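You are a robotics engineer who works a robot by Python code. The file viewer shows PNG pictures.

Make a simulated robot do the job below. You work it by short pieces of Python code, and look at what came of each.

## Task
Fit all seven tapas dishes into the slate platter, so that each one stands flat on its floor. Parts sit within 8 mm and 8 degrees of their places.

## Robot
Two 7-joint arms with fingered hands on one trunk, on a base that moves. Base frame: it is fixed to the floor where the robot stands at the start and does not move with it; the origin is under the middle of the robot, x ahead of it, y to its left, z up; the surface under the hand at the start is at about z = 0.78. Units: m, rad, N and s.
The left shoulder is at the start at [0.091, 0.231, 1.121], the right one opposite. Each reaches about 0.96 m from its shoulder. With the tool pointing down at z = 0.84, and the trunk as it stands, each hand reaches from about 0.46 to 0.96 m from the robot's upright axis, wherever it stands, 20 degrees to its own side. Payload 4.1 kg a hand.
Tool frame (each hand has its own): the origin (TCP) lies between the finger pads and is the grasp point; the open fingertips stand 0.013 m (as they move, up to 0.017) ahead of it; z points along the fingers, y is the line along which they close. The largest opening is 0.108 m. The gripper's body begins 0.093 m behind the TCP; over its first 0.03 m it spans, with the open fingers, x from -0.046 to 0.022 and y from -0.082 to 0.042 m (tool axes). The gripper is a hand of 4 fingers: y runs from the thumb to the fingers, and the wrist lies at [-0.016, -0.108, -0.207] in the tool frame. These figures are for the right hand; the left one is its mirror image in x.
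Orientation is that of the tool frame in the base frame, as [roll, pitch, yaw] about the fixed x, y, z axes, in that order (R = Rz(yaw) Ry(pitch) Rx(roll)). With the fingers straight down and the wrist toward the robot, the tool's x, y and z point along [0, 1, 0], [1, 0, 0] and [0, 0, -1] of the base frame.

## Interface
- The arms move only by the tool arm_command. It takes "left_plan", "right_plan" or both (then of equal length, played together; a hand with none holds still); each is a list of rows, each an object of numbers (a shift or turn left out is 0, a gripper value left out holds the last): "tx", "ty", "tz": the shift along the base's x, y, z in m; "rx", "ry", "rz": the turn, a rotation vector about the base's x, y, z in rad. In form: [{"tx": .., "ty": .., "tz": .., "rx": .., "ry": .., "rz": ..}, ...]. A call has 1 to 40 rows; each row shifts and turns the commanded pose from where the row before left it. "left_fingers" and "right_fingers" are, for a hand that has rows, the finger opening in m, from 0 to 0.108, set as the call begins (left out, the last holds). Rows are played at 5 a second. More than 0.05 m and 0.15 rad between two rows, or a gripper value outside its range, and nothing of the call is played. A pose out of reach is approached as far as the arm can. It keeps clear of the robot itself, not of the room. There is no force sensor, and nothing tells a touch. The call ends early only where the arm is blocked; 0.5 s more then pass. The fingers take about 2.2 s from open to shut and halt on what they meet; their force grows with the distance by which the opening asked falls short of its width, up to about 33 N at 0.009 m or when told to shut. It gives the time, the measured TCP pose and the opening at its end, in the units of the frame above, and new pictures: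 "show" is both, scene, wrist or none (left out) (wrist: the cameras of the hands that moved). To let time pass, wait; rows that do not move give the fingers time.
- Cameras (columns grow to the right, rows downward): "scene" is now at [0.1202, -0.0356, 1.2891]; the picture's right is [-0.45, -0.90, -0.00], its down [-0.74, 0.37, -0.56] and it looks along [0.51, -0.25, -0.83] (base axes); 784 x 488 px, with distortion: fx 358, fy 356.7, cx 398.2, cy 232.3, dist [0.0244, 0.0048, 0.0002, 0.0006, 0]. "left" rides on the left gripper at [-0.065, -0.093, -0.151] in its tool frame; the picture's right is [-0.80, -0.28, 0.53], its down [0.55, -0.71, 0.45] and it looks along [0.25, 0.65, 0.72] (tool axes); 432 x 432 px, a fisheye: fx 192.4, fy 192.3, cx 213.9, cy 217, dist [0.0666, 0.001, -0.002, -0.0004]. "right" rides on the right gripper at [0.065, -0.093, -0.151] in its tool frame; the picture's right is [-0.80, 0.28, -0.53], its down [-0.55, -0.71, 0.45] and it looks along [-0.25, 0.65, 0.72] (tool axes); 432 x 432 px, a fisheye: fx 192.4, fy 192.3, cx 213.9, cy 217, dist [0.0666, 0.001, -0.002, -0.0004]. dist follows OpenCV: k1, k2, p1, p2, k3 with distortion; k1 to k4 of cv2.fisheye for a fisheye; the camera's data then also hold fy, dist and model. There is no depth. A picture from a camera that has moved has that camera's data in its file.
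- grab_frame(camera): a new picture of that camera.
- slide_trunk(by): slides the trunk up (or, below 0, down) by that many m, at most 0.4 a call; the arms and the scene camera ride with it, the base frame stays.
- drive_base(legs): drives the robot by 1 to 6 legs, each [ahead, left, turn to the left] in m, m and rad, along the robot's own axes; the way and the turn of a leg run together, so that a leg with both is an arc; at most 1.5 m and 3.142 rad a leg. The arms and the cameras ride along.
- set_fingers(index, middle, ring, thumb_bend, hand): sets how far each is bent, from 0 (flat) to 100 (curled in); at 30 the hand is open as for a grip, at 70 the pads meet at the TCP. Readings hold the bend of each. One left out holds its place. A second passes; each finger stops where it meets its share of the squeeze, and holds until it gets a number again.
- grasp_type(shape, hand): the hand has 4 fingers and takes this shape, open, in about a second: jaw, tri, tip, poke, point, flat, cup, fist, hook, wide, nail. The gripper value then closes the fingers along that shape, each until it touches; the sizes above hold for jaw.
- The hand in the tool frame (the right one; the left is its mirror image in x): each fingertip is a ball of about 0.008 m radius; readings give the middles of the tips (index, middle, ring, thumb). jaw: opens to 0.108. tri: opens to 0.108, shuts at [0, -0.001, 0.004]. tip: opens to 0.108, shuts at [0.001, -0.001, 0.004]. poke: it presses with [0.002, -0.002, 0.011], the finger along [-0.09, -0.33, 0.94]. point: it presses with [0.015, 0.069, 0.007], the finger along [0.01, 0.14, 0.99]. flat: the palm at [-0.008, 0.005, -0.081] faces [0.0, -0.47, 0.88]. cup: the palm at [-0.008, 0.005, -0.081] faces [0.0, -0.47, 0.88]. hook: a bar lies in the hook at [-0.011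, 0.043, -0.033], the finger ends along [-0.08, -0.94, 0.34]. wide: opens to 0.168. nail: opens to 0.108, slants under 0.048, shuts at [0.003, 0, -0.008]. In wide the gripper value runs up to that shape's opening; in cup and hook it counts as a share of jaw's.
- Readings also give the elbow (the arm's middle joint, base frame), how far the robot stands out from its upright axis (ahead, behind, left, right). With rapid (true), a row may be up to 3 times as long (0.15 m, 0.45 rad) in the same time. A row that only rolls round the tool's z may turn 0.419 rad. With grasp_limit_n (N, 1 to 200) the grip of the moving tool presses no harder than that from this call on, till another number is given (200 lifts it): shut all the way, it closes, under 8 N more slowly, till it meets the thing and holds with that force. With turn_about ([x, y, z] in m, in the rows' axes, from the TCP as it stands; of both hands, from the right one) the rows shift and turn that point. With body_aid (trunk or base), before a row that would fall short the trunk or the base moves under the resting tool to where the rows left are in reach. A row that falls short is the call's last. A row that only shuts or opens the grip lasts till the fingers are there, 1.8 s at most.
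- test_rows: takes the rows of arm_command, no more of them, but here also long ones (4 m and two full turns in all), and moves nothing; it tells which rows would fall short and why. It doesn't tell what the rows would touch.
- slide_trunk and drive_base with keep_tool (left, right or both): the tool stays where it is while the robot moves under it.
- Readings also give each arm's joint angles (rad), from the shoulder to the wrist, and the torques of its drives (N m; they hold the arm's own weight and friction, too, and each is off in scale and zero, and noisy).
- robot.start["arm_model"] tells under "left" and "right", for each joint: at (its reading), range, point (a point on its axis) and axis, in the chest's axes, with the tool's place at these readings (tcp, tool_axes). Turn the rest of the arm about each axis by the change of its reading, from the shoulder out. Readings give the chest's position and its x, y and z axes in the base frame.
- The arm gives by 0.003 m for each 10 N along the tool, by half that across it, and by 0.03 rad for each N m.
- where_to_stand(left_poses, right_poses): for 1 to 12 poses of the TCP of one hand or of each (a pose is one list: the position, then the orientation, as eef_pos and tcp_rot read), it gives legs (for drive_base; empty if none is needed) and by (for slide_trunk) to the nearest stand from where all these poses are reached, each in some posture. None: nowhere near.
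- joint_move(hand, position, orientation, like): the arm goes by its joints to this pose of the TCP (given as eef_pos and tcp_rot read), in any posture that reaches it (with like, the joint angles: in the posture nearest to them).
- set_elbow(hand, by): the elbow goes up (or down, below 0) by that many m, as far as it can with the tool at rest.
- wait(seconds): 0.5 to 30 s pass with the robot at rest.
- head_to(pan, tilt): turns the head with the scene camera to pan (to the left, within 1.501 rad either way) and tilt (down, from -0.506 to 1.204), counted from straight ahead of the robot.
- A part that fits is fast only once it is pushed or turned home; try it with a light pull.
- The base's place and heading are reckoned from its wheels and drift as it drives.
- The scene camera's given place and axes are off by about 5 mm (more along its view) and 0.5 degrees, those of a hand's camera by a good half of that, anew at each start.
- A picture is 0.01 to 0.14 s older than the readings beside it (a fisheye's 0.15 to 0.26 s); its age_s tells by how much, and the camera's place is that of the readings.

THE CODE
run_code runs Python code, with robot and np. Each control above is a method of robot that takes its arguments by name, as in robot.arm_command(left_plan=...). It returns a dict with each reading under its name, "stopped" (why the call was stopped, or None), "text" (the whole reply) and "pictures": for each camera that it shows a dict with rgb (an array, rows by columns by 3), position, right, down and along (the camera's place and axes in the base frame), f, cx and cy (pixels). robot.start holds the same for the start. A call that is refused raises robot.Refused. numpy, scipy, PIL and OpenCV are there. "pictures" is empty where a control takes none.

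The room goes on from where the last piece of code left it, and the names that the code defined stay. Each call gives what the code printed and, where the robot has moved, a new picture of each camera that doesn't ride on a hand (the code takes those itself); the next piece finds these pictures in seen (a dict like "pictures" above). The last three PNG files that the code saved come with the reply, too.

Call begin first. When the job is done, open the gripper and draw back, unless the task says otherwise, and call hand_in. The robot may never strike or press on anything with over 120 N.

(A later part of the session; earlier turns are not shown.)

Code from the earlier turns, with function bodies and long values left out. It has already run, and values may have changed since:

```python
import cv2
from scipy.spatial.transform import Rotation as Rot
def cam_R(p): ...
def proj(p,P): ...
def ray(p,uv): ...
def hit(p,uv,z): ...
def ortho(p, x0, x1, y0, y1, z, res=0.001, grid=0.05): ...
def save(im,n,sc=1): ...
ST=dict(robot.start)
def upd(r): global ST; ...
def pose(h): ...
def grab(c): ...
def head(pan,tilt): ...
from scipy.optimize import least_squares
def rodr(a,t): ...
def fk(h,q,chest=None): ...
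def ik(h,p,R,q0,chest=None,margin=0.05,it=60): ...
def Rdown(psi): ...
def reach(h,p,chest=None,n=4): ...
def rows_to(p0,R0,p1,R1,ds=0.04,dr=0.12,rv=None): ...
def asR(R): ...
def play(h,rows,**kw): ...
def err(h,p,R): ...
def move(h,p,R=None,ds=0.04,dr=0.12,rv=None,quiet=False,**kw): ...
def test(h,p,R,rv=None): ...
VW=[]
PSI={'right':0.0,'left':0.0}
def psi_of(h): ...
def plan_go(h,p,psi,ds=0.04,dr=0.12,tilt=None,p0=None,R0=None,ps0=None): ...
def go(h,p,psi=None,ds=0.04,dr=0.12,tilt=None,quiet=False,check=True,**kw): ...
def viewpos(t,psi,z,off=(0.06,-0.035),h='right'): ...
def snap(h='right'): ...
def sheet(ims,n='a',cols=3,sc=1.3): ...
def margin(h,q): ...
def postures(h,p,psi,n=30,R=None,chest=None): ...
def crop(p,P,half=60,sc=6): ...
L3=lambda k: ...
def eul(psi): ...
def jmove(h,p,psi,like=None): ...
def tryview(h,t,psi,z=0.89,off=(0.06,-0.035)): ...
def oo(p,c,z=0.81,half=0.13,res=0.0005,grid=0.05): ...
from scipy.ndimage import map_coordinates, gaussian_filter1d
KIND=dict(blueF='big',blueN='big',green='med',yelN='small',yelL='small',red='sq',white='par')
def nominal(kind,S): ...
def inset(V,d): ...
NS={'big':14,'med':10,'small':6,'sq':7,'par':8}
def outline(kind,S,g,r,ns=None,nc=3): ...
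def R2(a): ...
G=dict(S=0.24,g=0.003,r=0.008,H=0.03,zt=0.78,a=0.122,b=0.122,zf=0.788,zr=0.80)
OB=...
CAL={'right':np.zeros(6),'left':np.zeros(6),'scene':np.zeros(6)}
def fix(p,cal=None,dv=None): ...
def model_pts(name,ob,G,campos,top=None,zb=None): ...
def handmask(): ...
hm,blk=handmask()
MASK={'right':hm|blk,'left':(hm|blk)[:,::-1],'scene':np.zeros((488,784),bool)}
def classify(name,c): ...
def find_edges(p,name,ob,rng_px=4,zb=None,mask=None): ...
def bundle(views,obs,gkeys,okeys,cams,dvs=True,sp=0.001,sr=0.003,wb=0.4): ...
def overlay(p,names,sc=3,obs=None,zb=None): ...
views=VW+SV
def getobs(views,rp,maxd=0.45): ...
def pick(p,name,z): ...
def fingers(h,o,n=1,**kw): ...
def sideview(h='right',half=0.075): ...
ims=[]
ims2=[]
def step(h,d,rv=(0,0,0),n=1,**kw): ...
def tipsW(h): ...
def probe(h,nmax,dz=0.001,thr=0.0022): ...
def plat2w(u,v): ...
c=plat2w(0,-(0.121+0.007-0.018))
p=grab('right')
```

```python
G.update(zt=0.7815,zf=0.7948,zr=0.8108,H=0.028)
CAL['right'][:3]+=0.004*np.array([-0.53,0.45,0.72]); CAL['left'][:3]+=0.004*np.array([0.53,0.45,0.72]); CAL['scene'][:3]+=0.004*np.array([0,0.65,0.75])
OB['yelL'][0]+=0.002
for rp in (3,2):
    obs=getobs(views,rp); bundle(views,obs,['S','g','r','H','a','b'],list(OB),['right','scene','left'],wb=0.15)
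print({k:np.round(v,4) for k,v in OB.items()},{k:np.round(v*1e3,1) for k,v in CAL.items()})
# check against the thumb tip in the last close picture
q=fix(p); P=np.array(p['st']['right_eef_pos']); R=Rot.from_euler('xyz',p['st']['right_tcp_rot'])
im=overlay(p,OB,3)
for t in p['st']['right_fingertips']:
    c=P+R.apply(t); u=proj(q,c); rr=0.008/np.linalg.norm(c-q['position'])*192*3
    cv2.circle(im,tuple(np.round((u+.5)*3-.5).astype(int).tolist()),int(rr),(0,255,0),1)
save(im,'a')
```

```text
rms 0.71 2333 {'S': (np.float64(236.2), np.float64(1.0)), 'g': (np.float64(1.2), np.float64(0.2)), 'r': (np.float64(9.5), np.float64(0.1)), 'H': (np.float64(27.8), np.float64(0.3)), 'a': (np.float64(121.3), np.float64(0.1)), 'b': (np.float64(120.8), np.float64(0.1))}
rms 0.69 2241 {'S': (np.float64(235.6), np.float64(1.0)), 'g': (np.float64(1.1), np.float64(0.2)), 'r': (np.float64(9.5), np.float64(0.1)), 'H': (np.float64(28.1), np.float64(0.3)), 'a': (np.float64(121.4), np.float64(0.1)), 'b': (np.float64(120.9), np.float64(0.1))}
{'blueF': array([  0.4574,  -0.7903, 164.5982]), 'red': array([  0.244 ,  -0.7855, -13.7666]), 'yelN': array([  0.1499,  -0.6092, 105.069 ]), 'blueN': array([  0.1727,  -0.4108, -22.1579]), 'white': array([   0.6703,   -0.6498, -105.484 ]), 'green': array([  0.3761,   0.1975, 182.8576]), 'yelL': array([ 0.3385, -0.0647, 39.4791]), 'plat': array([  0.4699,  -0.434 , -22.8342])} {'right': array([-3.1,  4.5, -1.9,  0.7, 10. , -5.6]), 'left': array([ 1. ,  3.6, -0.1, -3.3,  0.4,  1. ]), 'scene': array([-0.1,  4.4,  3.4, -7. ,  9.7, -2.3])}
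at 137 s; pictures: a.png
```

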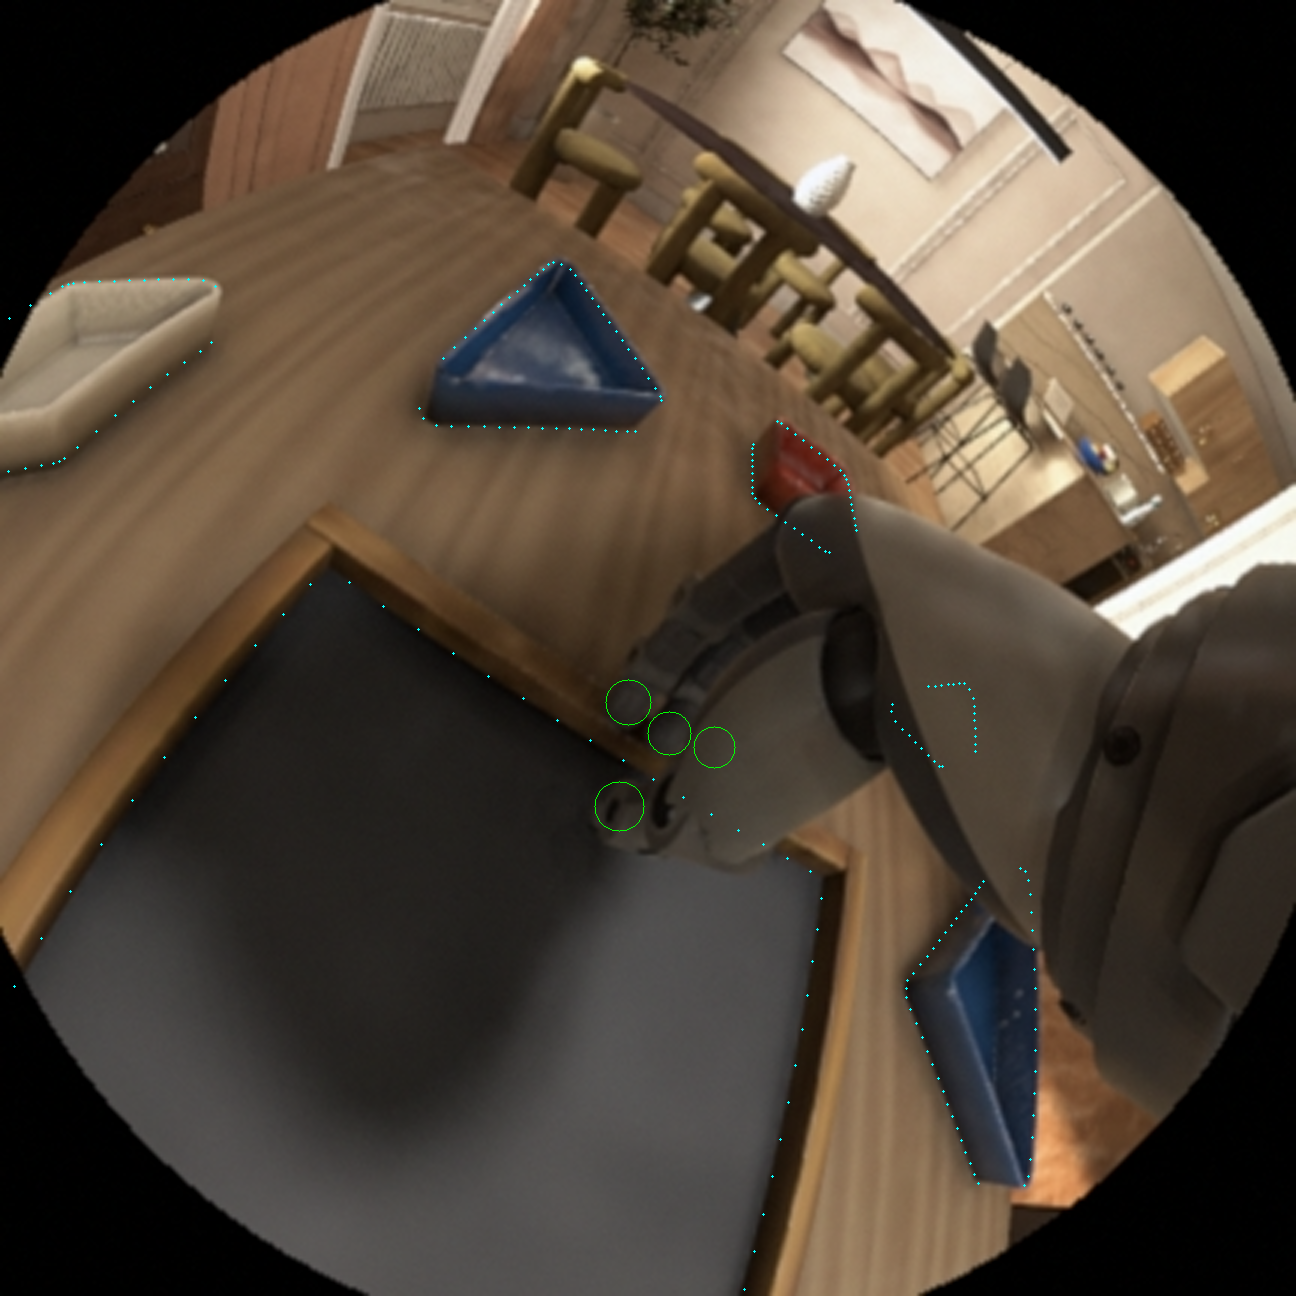

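```python
CMD={h:pose(h) for h in('left','right')}
def cpsi(h):
    y=CMD[h][1].as_matrix()[:,1]; a=np.degrees(np.arctan2(y[1],y[0])); return a+360*np.round((PSI[h]-a)/360)
def play(h,rows,**kw):
    r=None
    for i in range(0,len(rows),40):
        r=upd(robot.arm_command(**{h+'_plan':rows[i:i+40]},**kw))
        p,R=CMD[h]
        for w in rows[i:i+40]:
            p=p+np.array([w.get(k,0) for k in('tx','ty','tz')]); R=Rot.from_rotvec([w.get(k,0) for k in('rx','ry','rz')])*R
        CMD[h]=(p,R)
        if r.get('stopped'): CMD[h]=pose(h); break
    return r
def blend(h,g=0.4):
    p,R=CMD[h]; pm,Rm=pose(h); CMD[h]=(p+g*(pm-p),Rot.from_rotvec(g*(Rm*R.inv()).as_rotvec())*R)
def go(h,p,psi=None,ds=0.04,dr=0.12,tilt=None,quiet=False,check=True,free=True,**kw):
    if psi is None: psi=PSI[h]
    a=dict(p0=CMD[h][0],R0=CMD[h][1],ps0=cpsi(h))
    rows,R=plan_go(h,p,psi,ds,dr,tilt,**a)
    if check and (len(rows)>3 or check==2):
        rr,_=plan_go(h,p,psi,0.05,0.2,tilt,**a)
        t=robot.test_rows(**{h+'_plan':rr})['text']
        if not t.startswith('every row'):
            print('NOT MOVED:',t.split('\n')[0]); raise RuntimeError('unreachable')
    r=play(h,rows,**kw); PSI[h]=psi
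    if r.get('stopped'): raise RuntimeError('stopped')
    e,er=err(h,p,R)
    if free: blend(h)
    if not quiet or np.linalg.norm(e)>0.004: print(h,'at',ST[h+'_eef_pos'],'psi',round(psi_of(h),1),'err mm',np.round(e*1e3,1),'deg',np.round(np.degrees(er),1),'q',np.round(ST[h+'_joint angles'],2))
    return r
def jmove(h,p,psi,like=None):
    kw={} if like is None else dict(like=[float(a) for a in like])
    r=upd(robot.joint_move(hand=h,position=[float(a) for a in p],orientation=eul(psi),**kw)); PSI[h]=psi; CMD[h]=pose(h)
    print(h,'jm',ST[h+'_eef_pos'],round(psi_of(h),1),np.round(ST[h+'_joint angles'],2),ST[h+'_elbow'])
    return r
def trypath(h,wps):
    p,R=CMD[h]; ps=cpsi(h); rows=[]; marks=[]
    for P,psi in wps:
        rr,R=plan_go(h,P,psi,0.1,0.35,None,p0=p,R0=R,ps0=ps); rows+=rr; marks.append(len(rows)); p=np.array(P,float); ps=psi
    print(marks,robot.test_rows(**{h+'_plan':rows})['text'].split('\n')[0])
WT=0.005
def wall(name,i,along=0.0):
    V,N=inset(nominal(KIND[name],G['S']),G['g']+WT/2); d=V[i]@N[i]; T=np.array([-N[i][1],N[i][0]])
    return d*N[i]+along*T,np.degrees(np.arctan2(N[i][1],N[i][0]))
def wrap(a,ref): return a+360*np.round((ref-a)/360)
def grip_pose(name,i,ob=None,along=0.0,ref=-150):
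    ob=OB[name] if ob is None else ob; l,a=wall(name,i,along)
    return np.array(ob[:2])+R2(np.radians(ob[2]))@l,wrap(ob[2]+a,ref)
PHI=-90
def slots():
    u=0.2415/4; o=OB['plat']; ph=o[2]+PHI
    L=dict(A=((0,4/3),-90),B=((4/3,0),180),S1=((-5/3,1),0),Q=((-1,0),45),S2=((0,-2/3),90),P=((0.5,-1.5),0),M=((-4/3,-4/3),-135))
    return {k:[*(np.array(o[:2])+R2(np.radians(ph))@np.array(v[0])*u),v[1]+ph] for k,v in L.items()}
SL=slots(); print({k:np.round(v,4) for k,v in SL.items()})
ASG=dict(A='blueF',B='blueN',S1='yelN',Q='red',S2='yelL',P='white',M='green')
def drawpoly(im,name,ob,x1,y1,res,col):
    P,N=outline(KIND[name],G['S'],G['g'],G['r'],nc=6); P=P@R2(np.radians(ob[2])).T+ob[:2]
    cv2.polylines(im,[np.round(np.c_[(y1-P[:,1])/res,(x1-P[:,0])/res]*8).astype(np.int32)],True,col,1,cv2.LINE_AA,3)
im=ortho(fix(VW[2]),0.28,0.66,-0.625,-0.245,G['zf'],0.0005,0.05)
for k,n in ASG.items(): drawpoly(im,n,SL[k],0.66,-0.245,0.0005,(0,255,255))
save(im,'a')
go('right',[0.43,-0.55,0.90],-130)
upd(robot.grasp_type(shape='tri',hand='right')); fingers('right',0.03)
xy,ps=grip_pose('blueF',0); print(xy,ps)
trypath('right',[([*xy,0.88],ps),([*xy,0.803],ps)])
```

```text
{'A': array([   0.5441,   -0.4653, -202.8342]), 'B': array([ 0.4386, -0.5082, 67.1658]), 'S1': array([   0.5646,   -0.3647, -112.8342]), 'Q': array([  0.4933,  -0.3784, -67.8342]), 'S2': array([  0.4328,  -0.4184, -22.8342]), 'P': array([   0.3747,   -0.4267, -112.8342]), 'M': array([   0.4269,   -0.3286, -247.8342])}
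right at [0.4331, -0.549, 0.8988] psi -130.0 err mm [-3.1 -1.   1.2] deg [-0.3 -0.1 -0. ] q [ 1.24  1.66 -1.36  1.76 -1.7   1.92 -0.55]
[ 0.4122475  -0.81599137] -150.40177790992885
[3, 4] every row is in reach
at 141 s; pictures: scene, a.png
```

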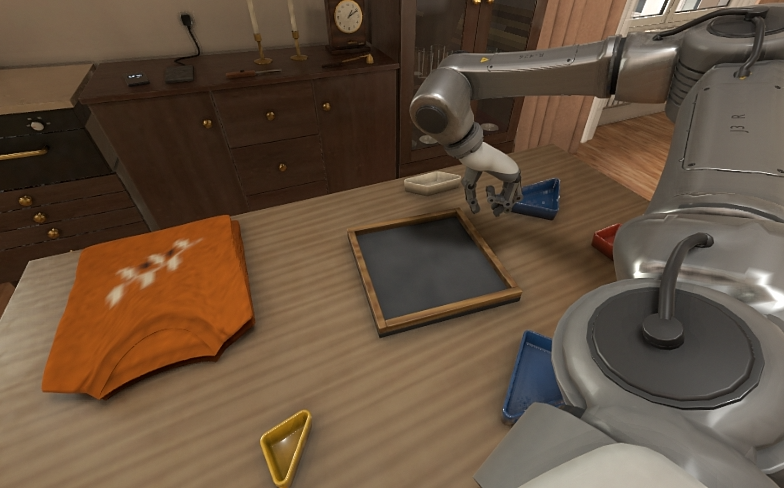

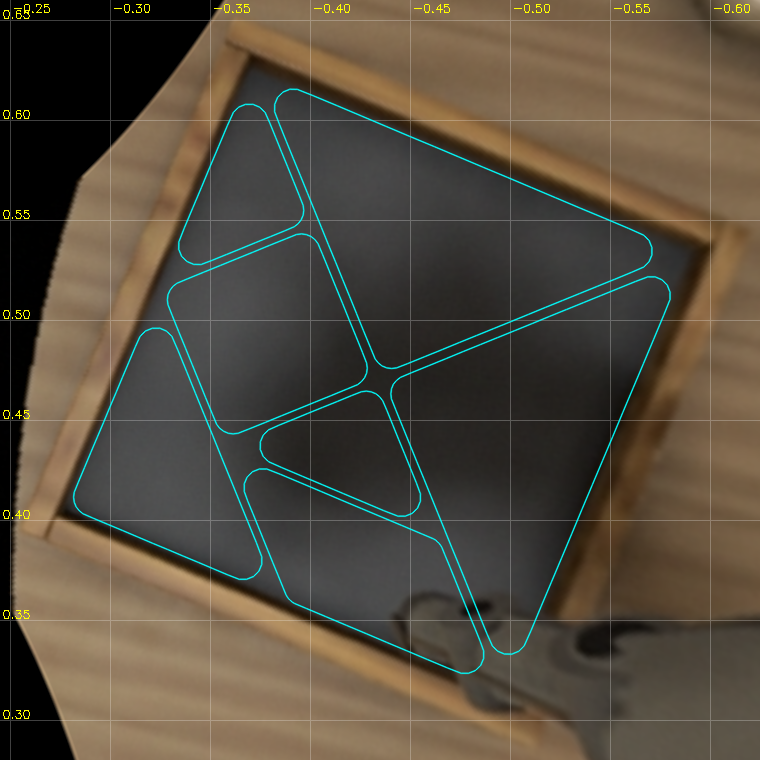

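```python
m=np.zeros((432,432),np.uint8)
cv2.fillPoly(m,[(np.array([(585,790),(600,690),(625,640),(685,570),(780,505),(850,485),(1120,645),(1230,560),(1296,555),(1296,1155),(1150,1125),(1050,1005),(890,785),(800,845),(740,885),(660,868),(595,858)])/3).astype(np.int32)],1)
m=cv2.dilate(m,np.ones((7,7),np.uint8))>0
MOPEN=dict(MASK); MASK['right']=m|blk; MASK['left']=(m|blk)[:,::-1]
go('right',[*xy,0.87],ps)
go('right',[*xy,0.835],ps,ds=0.02)
p1=snap()
go('right',[*xy,0.803],ps,ds=0.008)
p2=snap()
def zoomtcp(p,names=(),half=110,sc=3,zb=None):
    im=overlay(p,names,sc,zb=zb); 
    if p['cam']=='right': return im[(432-2*half-60)*sc:(432-60)*sc,60*sc:(60+2*half)*sc]
    return im[(432-2*half-60)*sc:(432-60)*sc,(372-2*half)*sc:372*sc]
sheet([overlay(p1,OB,2),overlay(p2,OB,2)],'a',2,1)
print(ST['right_fingertips'],ST['right_opening'])
```

```text
right at [0.4145, -0.817, 0.8688] psi -150.2 err mm [-2.3  1.   1.2] deg [-0.  -0.2 -0.2] q [ 1.16  1.59 -1.53  0.81 -1.7   1.69 -1.09]
right at [0.4129, -0.8165, 0.8339] psi -150.2 err mm [-0.7  0.5  1.1] deg [-0.   0.1 -0.2] q [ 1.09  1.57 -1.53  0.81 -1.67  1.63 -1.05]
right at [0.4122, -0.8157, 0.8041] psi -150.2 err mm [ 0.  -0.3 -1.1] deg [-0.   0.1 -0.2] q [ 1.03  1.53 -1.53  0.79 -1.64  1.58 -1.03]
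[[0.0085, 0.0231, 0.0031], [-0.0085, 0.0233, 0.0047], [-0.0265, -0.0065, -0.0591], [-0.0008, -0.0227, 0.0033]] 0.0311
at 147 s; pictures: scene, a.png
```

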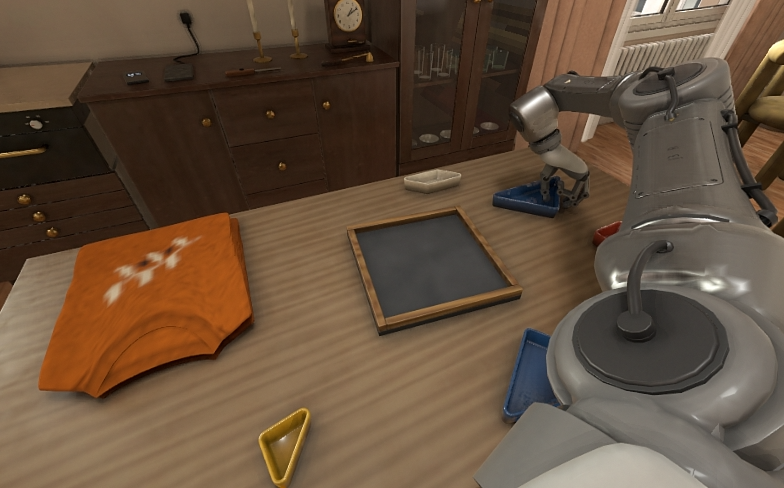

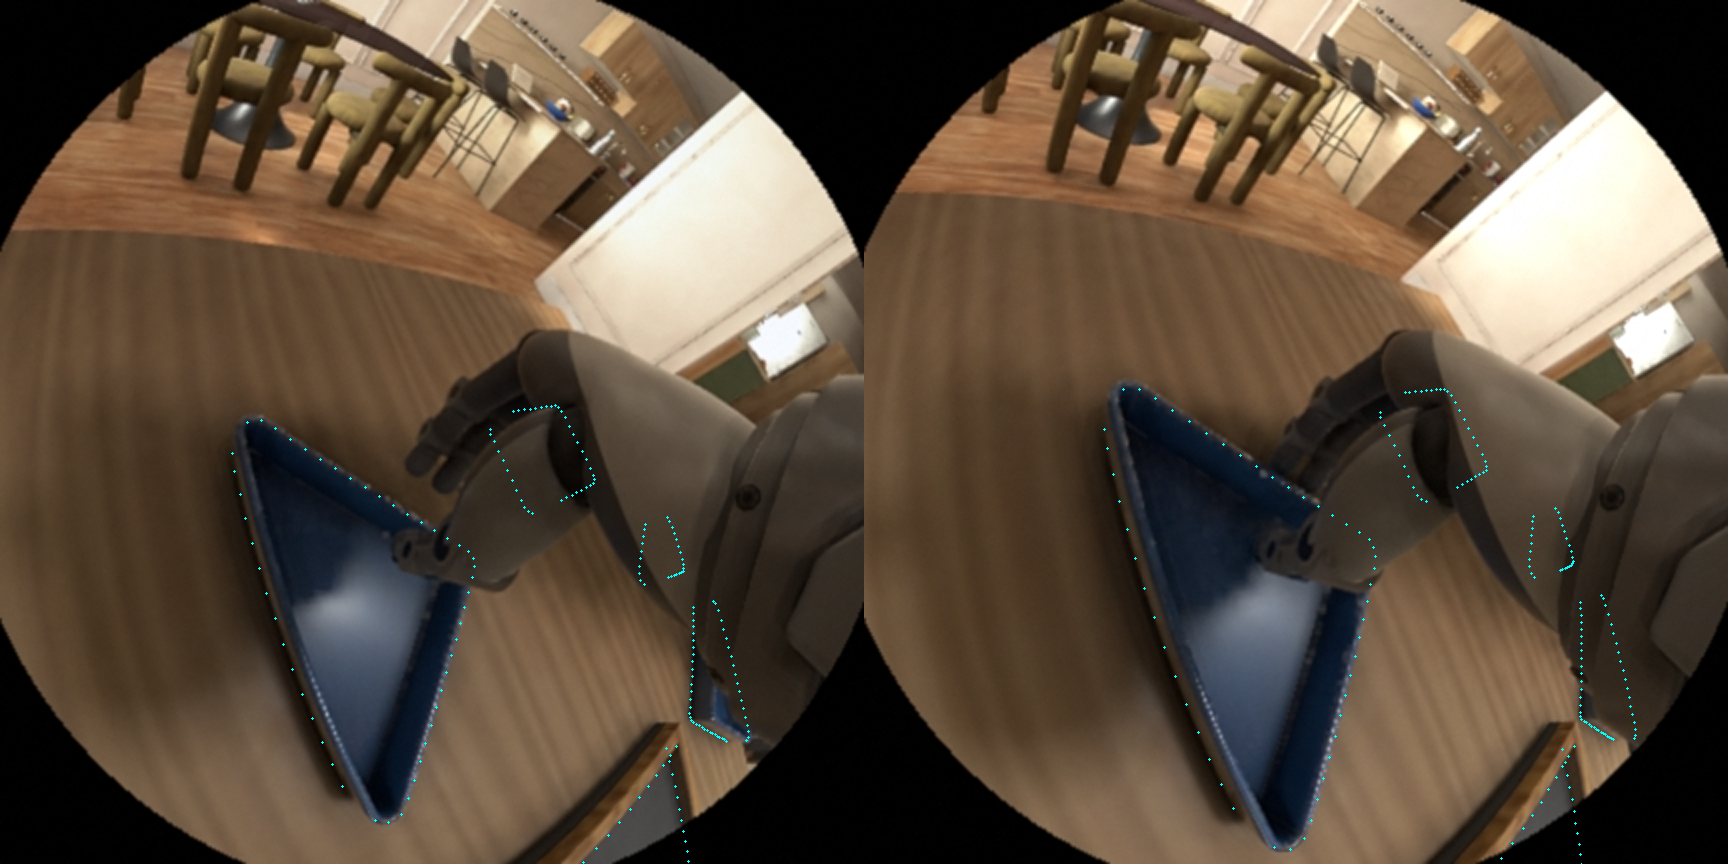

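```python
fingers('right',0.0); upd(robot.wait(seconds=1))
print(ST['right_fingertips'],ST['right_opening'],ST['right_bend'],ST['right_eef_pos'])
p3=snap()
step('right',(0,0,0.015),n=4)
p4=snap(); s4=grab('scene')
print(ST['right_fingertips'],ST['right_opening'],ST['right_bend'],ST['right_eef_pos'])
sheet([overlay(p3,['blueF'],2),overlay(p4,['blueF'],2,zb=G['zt']+0.015)],'a',2,1)
save(crop(fix(s4),(0.44,-0.8,0.82),60,8),'b')
```

```text
[[0.0091, 0.0082, 0.0053], [-0.0089, 0.0068, 0.0039], [-0.0274, -0.005, -0.0699], [0.0008, -0.006, 0.0019]] 0.0 [69.0, 70.0, 100.0, 70.0] [0.4118, -0.8159, 0.8019]
[[0.008, 0.0077, 0.0043], [-0.0114, 0.0054, 0.0026], [-0.027, -0.0052, -0.0713], [0.0009, -0.0068, 0.0035]] 0.0 [69.0, 71.0, 100.0, 70.0] [0.4122, -0.8165, 0.819]
at 152 s; pictures: scene, a.png, b.png
```

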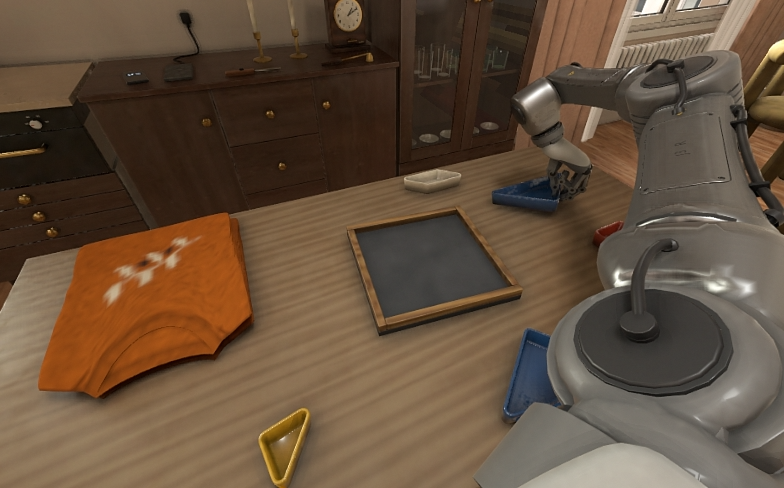

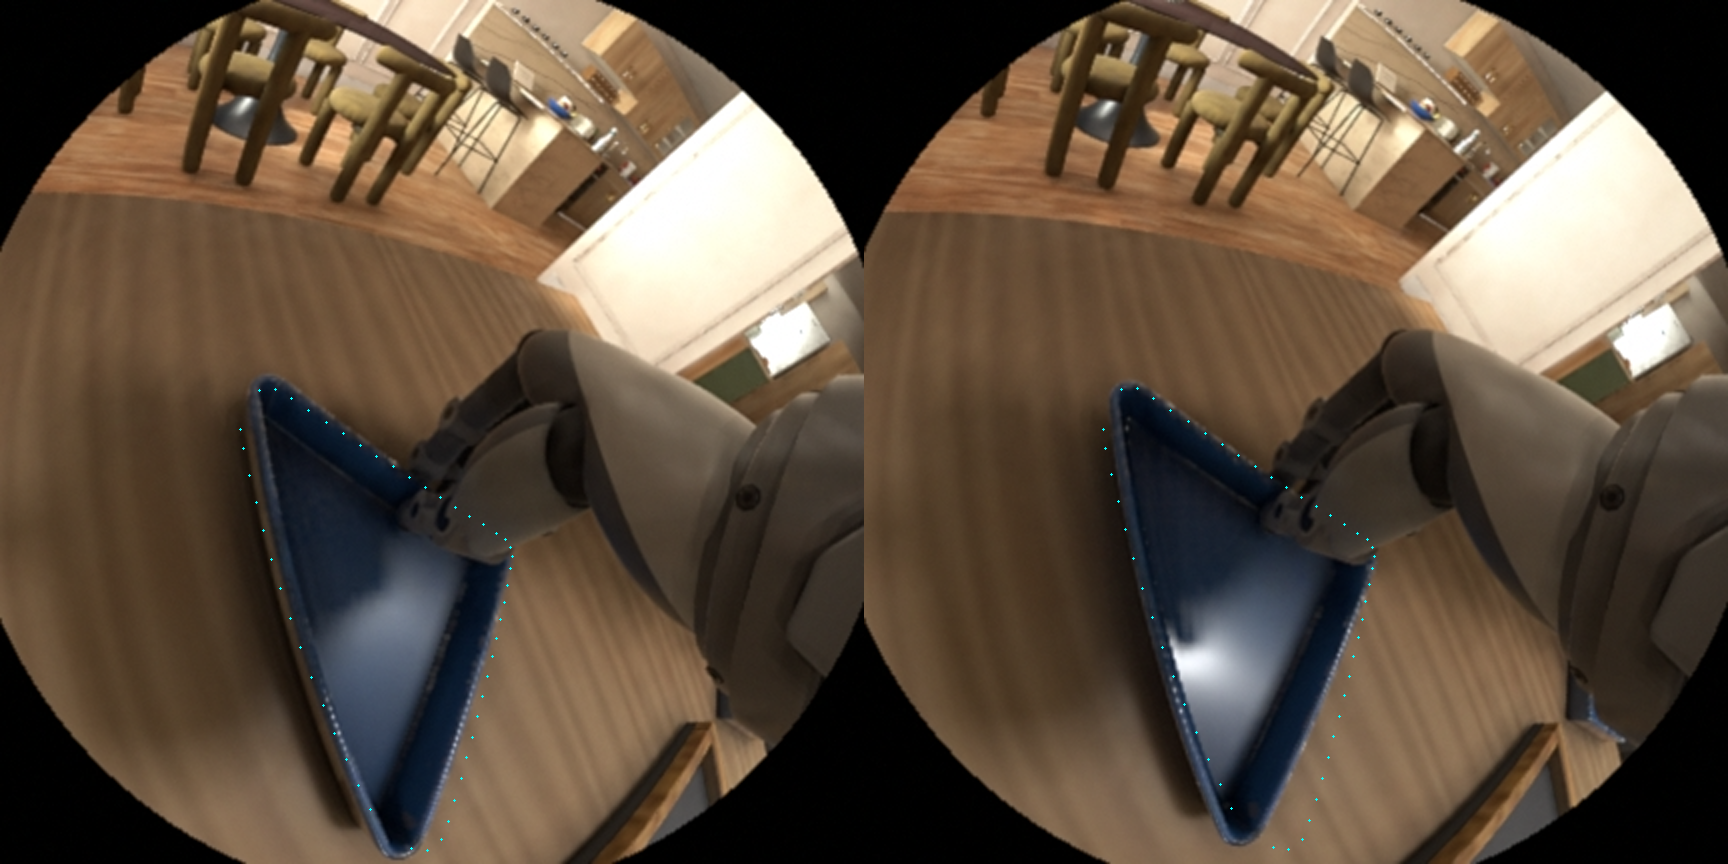

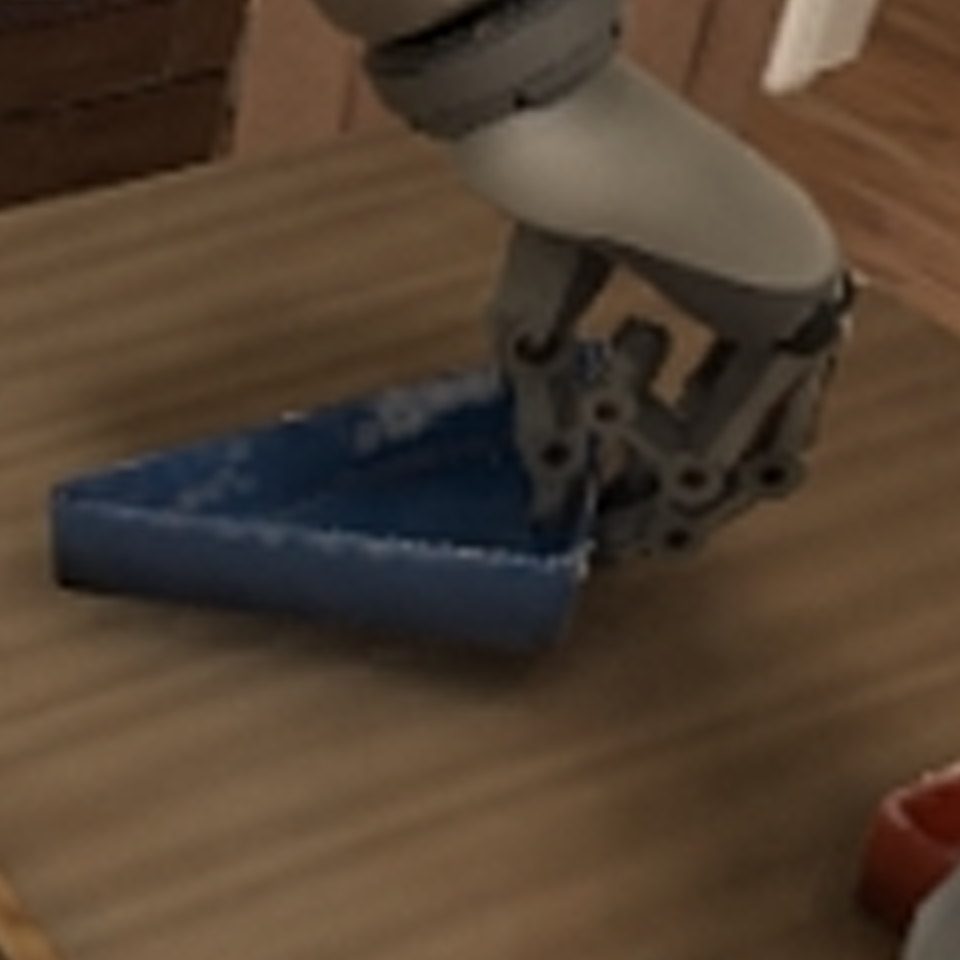

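```python
def R6(o): return Rot.from_rotvec([np.radians(o[4]),np.radians(o[5]),0]).as_matrix()@Rot.from_euler('z',o[2],degrees=True).as_matrix()
def pts6(name,o,campos,top=None,ns=None):
    P,N=outline(KIND[name],G['S'],G['g'],G['r'],ns); R=R6(o); t=np.array([o[0],o[1],o[3]])
    c=R.T@(campos-t)
    if top is None: top=((c[:2]-P)*N).sum(1)<0
    P=np.c_[P,np.where(top,G['H']-0.001,0.001)]
    return P@R.T+t,np.c_[N,np.zeros(len(N))]@R.T,top,np.c_[-N[:,1],N[:,0],np.zeros(len(N))]@R.T
def edges6(p,name,o,rng_px,mask=None):
    q=fix(p); P,N,top,T=pts6(name,o,q['position'],ns=2*NS[KIND[name]])
    uv=proj(q,P); t=proj(q,P+T*0.001)-uv; t/=np.maximum(np.linalg.norm(t,axis=1),1e-9)[:,None]
    n=np.c_[t[:,1],-t[:,0]]; n*=np.sign(((proj(q,P+N*0.001)-uv)*n).sum(1))[:,None]
    H,W=p['rgb'].shape[:2]; M=MASK[p['cam']] if mask is None else mask
    ok=(uv[:,0]>3)&(uv[:,0]<W-4)&(uv[:,1]>3)&(uv[:,1]<H-4)
    ok[ok]&=~M[uv[ok,1].astype(int),uv[ok,0].astype(int)]
    s=np.arange(-rng_px-3,rng_px+3.01,0.25); out=[]; im=p['rgb'].astype(np.float32)
    for i in np.where(ok)[0]:
        xy=uv[i]+s[:,None,None]*n[i]+np.array([-1,0,1])[None,:,None]*t[i]
        pr=cv2.remap(im,xy[...,0].astype(np.float32),xy[...,1].astype(np.float32),cv2.INTER_CUBIC,borderMode=cv2.BORDER_REPLICATE).mean(1)
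        prs=gaussian_filter1d(pr,2,axis=0); cl=classify2(name,prs)
        js=[j for j in range(12,len(s)-12) if cl[j] and not cl[j+1:j+11].any() and cl[j-4:j].all()]
        if not js: continue
        j=min(js,key=lambda j:abs(s[j]))
        d=prs[j-6]-prs[j+8]
        if np.linalg.norm(d)<10: continue
        gr=-np.gradient(prs@d); k=j-7+np.argmax(gr[j-7:j+8])
        if k in(j-7,j+7): continue
        dk=0.5*(gr[k-1]-gr[k+1])/(gr[k-1]-2*gr[k]+gr[k+1]-1e-12)
        u=uv[i]+(s[k]+0.25*dk)*n[i]
        if M[int(np.clip(u[1],0,H-1)),int(np.clip(u[0],0,W-1))]: continue
        out.append((i,*u,*n[i]))
    if not out: return None
    a=np.array(out); return dict(idx=a[:,0].astype(int),uv=a[:,1:3],n=a[:,3:5],top=top,q=q)
def classify2(name,c):
    r,g,b=c[...,0]+1,c[...,1]+1,c[...,2]+1
    if name.startswith('blue'): return (b/r>1.17)
    if name=='white': return (b/r>0.66)&(b/r<0.9)&(r>85)
    return classify(name,c)
def fit6(name,views,o0,flat=False,rngs=(10,6,3,2),prior=None,wb=0.25,verbose=True):
    o=np.array(o0,float); free=[0,1,2] if flat else list(range(6)); sc=np.array([1e-3,1e-3,1,1e-3,1,1])
    for rp in rngs:
        E=[e for e in (edges6(p,name,o,rp) for p in views) if e]
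        def res(x):
            oo=o.copy(); oo[free]+=x*sc[free]; out=[x*0.02]
            for e in E:
                P,N,top,T=pts6(name,oo,e['q']['position'],e['top'],ns=2*NS[KIND[name]])
                out.append(((proj(e['q'],P[e['idx']])-e['uv'])*e['n']).sum(1)*np.where(top[e['idx']],1,wb))
            if prior: out.append(prior(oo))
            return np.concatenate(out)
        r=least_squares(res,np.zeros(len(free)),loss='cauchy',f_scale=max(0.5,rp/4)); o[free]+=r.x*sc[free]
    sd=np.sqrt(np.diag(np.linalg.inv(r.jac.T@r.jac)))*0.6
    if verbose: print(name,'fit',np.round(o,4).tolist(),'n',[len(e['idx']) for e in E],'med',np.median(np.abs(r.fun)).round(2),'sd',sd.round(1))
    return o
def ov6(p,items,sc=3):
    im=cv2.resize(p['rgb'],None,fx=sc,fy=sc,interpolation=cv2.INTER_CUBIC); q=fix(p)
    im=(255*(im/255.)**0.8).astype(np.uint8)
    for name,o in items:
        P,N=outline(KIND[name],G['S'],G['g'],G['r']); R=R6(o); t=np.array([o[0],o[1],o[3]])
        for u in proj(q,np.c_[P,np.full(len(P),G['H']-0.001)]@R.T+t): cv2.circle(im,tuple(np.round((u+.5)*sc-.5).astype(int).tolist()),1,(0,255,255),-1)
        W,N,top,T=pts6(name,o,q['position'])
        for u in proj(q,W[~top]): cv2.circle(im,tuple(np.round((u+.5)*sc-.5).astype(int).tolist()),1,(255,0,255),-1)
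    return im
def cut(im,p,P,half,sc):
    u=(proj(fix(p),np.array(P,float))*sc).astype(int); h=half*sc
    im=np.pad(im,((h,h),(h,h),(0,0))); u=np.clip(u,0,[im.shape[1]-2*h,im.shape[0]-2*h]); return im[u[1]:u[1]+2*h,u[0]:u[0]+2*h]
def low6(name,o):
    P,N=outline(KIND[name],G['S'],G['g'],G['r']); z=(np.c_[P,0*P[:,0]]@R6(o).T)[:,2]+o[3]; return z.min(),z.max()
o2=fit6('blueF',[p2],[*OB['blueF'],G['zt'],0,0])
o3=fit6('blueF',[p3],o2)
o4=fit6('blueF',[p4],o3+[0,0,0,0.012,0,0]); print(low6('blueF',o4))
o4=fit6('blueF',[p4,s4],o4); print(low6('blueF',o4))
save(np.hstack([ov6(p4,[('blueF',o4)],2),cut(ov6(s4,[('blueF',o4)],8),s4,(0.44,-0.8,0.82),54,8)]),'a')
```

```text
blueF fit [0.4563, -0.7922, 164.6302, 0.7796, -0.505, -0.2961] n [39] med 0.12 sd [0.7 0.9 0.9 0.5 2.3 0.6]
blueF fit [0.4536, -0.7931, 160.0522, 0.7743, 1.3927, -0.9236] n [57] med 0.14 sd [0.9 1.4 2.1 1.  3.9 1.5]
blueF fit [0.4564, -0.795, 159.613, 0.789, 1.6012, 6.7427] n [58] med 0.09 sd [0.5 0.6 0.5 0.5 1.5 0.7]
(np.float64(0.7830666909234466), np.float64(0.7977174382565598))
blueF fit [0.458, -0.7955, 160.3455, 0.7906, 0.2924, 7.4404] n [51, 41] med 0.16 sd [0.6 0.3 0.3 0.4 0.9 0.5]
(np.float64(0.7822895197624516), np.float64(0.799698305969595))
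at 152 s; pictures: a.png
```

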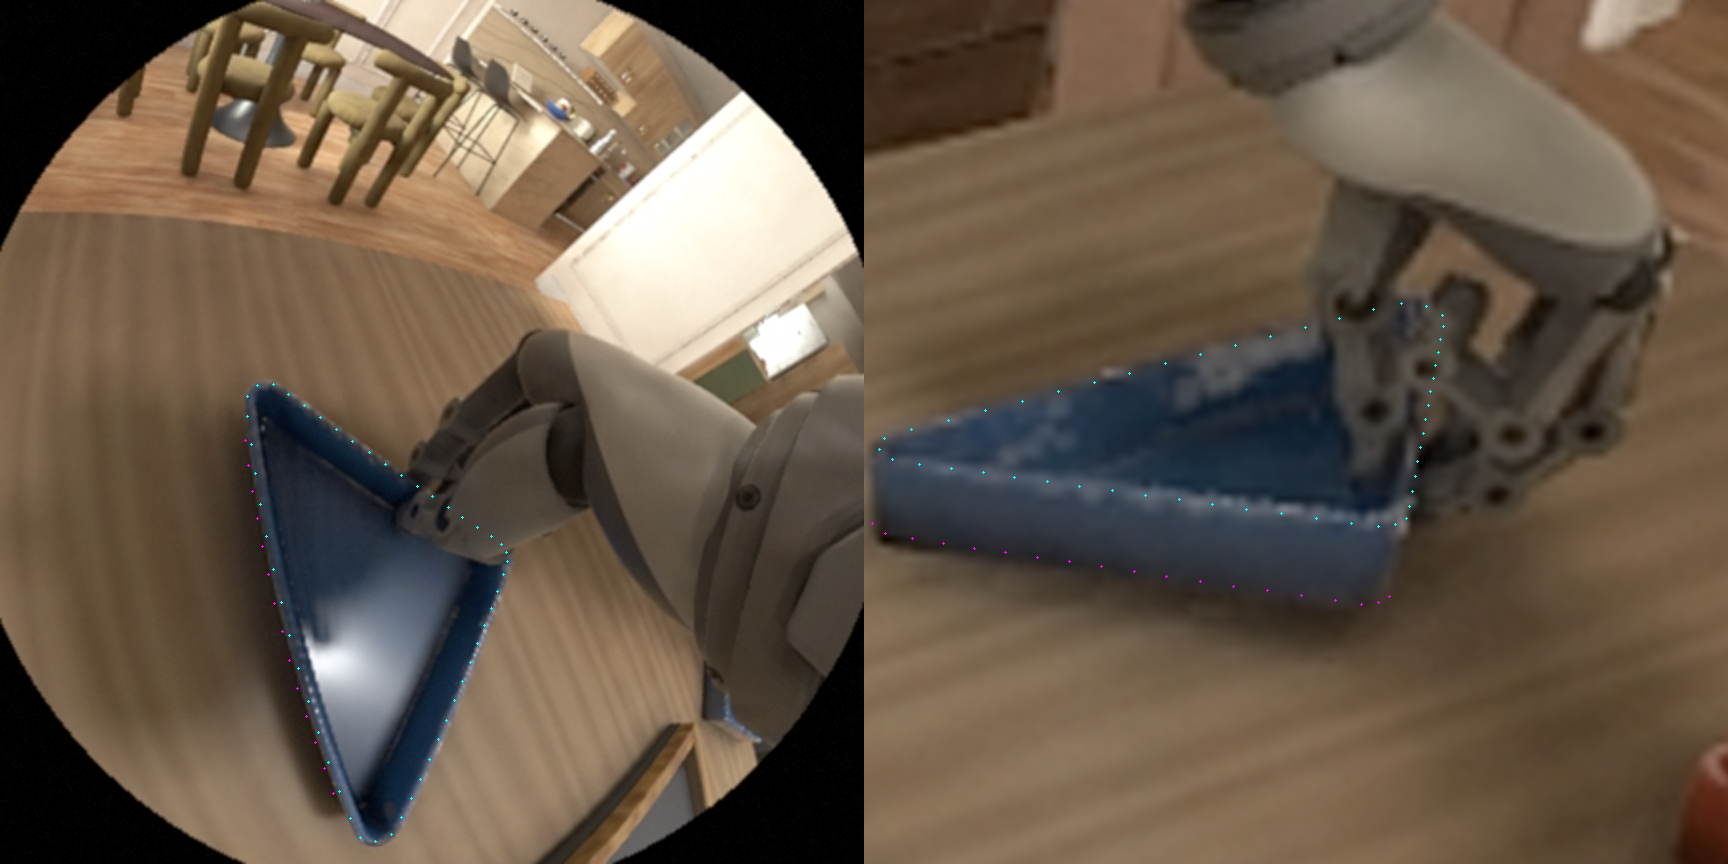

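```python
o=o4.copy(); ims=[]
for k in range(2):
    step('right',(0,0,0.012),n=3)
    p4=snap(); s4=grab('scene')
    print(ST['right_fingertips'],ST['right_opening'],ST['right_bend'],ST['right_eef_pos'])
    o=fit6('blueF',[p4,s4],o+[0,0,0,0.008,0,2]); print(low6('blueF',o))
    ims.append(np.hstack([ov6(p4,[('blueF',o)],2),cut(ov6(s4,[('blueF',o)],8),s4,(0.44,-0.8,0.82),54,8)]))
save(np.vstack(ims),'a',0.8)
```

```text
[[0.0104, 0.0061, 0.0036], [-0.0112, 0.0059, 0.0024], [-0.027, -0.0052, -0.0713], [0.0005, -0.0078, 0.0023]] 0.0001 [70.0, 71.0, 100.0, 70.0] [0.4112, -0.8163, 0.83]
blueF fit [0.4563, -0.7958, 159.1134, 0.7974, -2.6726, 12.8742] n [64, 45] med 0.17 sd [0.5 0.4 0.3 0.5 1.1 0.7]
(np.float64(0.7785107610073017), np.float64(0.8117763499433486))
[[0.0101, 0.0048, 0.0033], [-0.0075, 0.0069, 0.0036], [-0.027, -0.0052, -0.0713], [0.0012, -0.0092, 0.003]] 0.0001 [71.0, 71.0, 100.0, 69.0] [0.4102, -0.8174, 0.842]
blueF fit [0.4526, -0.7929, 166.0414, 0.8068, -6.7499, 16.04] n [61, 49] med 0.24 sd [0.4 0.3 0.2 0.4 0.9 0.7]
(np.float64(0.7806291304312077), np.float64(0.824811518921329))
at 155 s; pictures: scene, a.png
```

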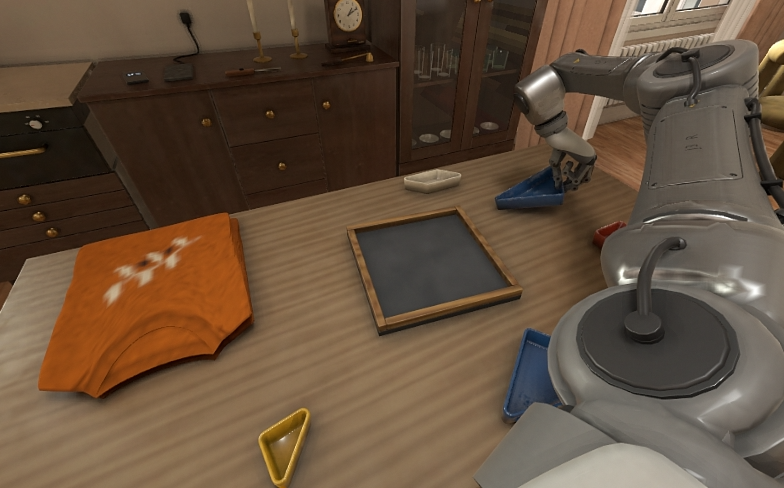

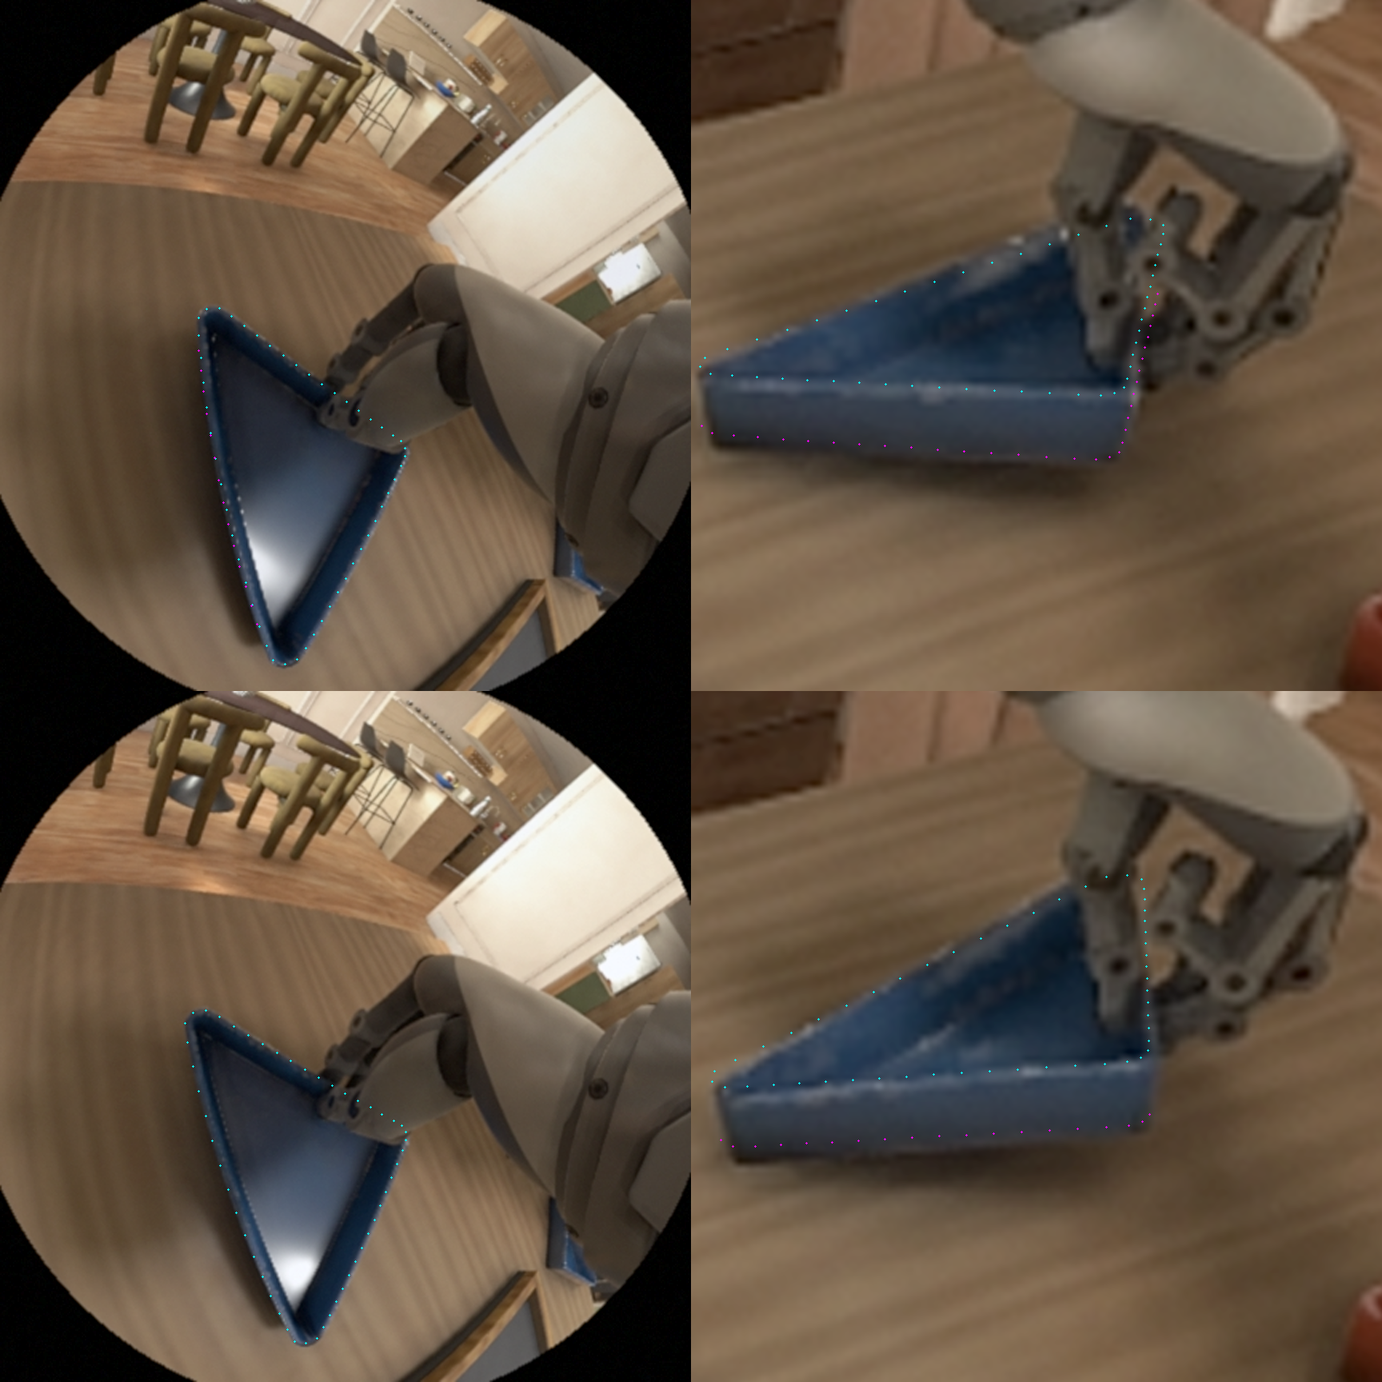

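```python
step('right',(0,0,-0.038),n=8)
p4=snap(); print(ST['right_eef_pos'],ST['right_fingertips'])
fingers('right',0.03); upd(robot.wait(seconds=0.5))
step('right',(0,0,0.04),n=4)
p5=snap(); s5=grab('scene')
o=fit6('blueF',[p5],[*OB['blueF'],G['zt'],0,0],flat=True); OB['blueF']=list(o[:3])
save(np.hstack([ov6(p4,[('blueF',o)],2),ov6(p5,[('blueF',o)],2)]),'a')
print(ST['chest position'],ST['chest axes'])
```

```text
[0.4112, -0.8175, 0.8046] [[0.011, 0.0062, 0.0039], [-0.0089, 0.0074, 0.0034], [-0.027, -0.0052, -0.0713], [0.0007, -0.0067, 0.0019]]
blueF fit [0.4584, -0.7914, 168.8471, 0.7815, 0.0, 0.0] n [47] med 0.15 sd [0.2 0.4 0.3]
[0.004, -0.0001, 1.0904] [[1.0, 0.0, -0.003], [0.0, 1.0, 0.0009], [0.003, -0.0009, 1.0]]
at 162 s; pictures: scene, a.png
```

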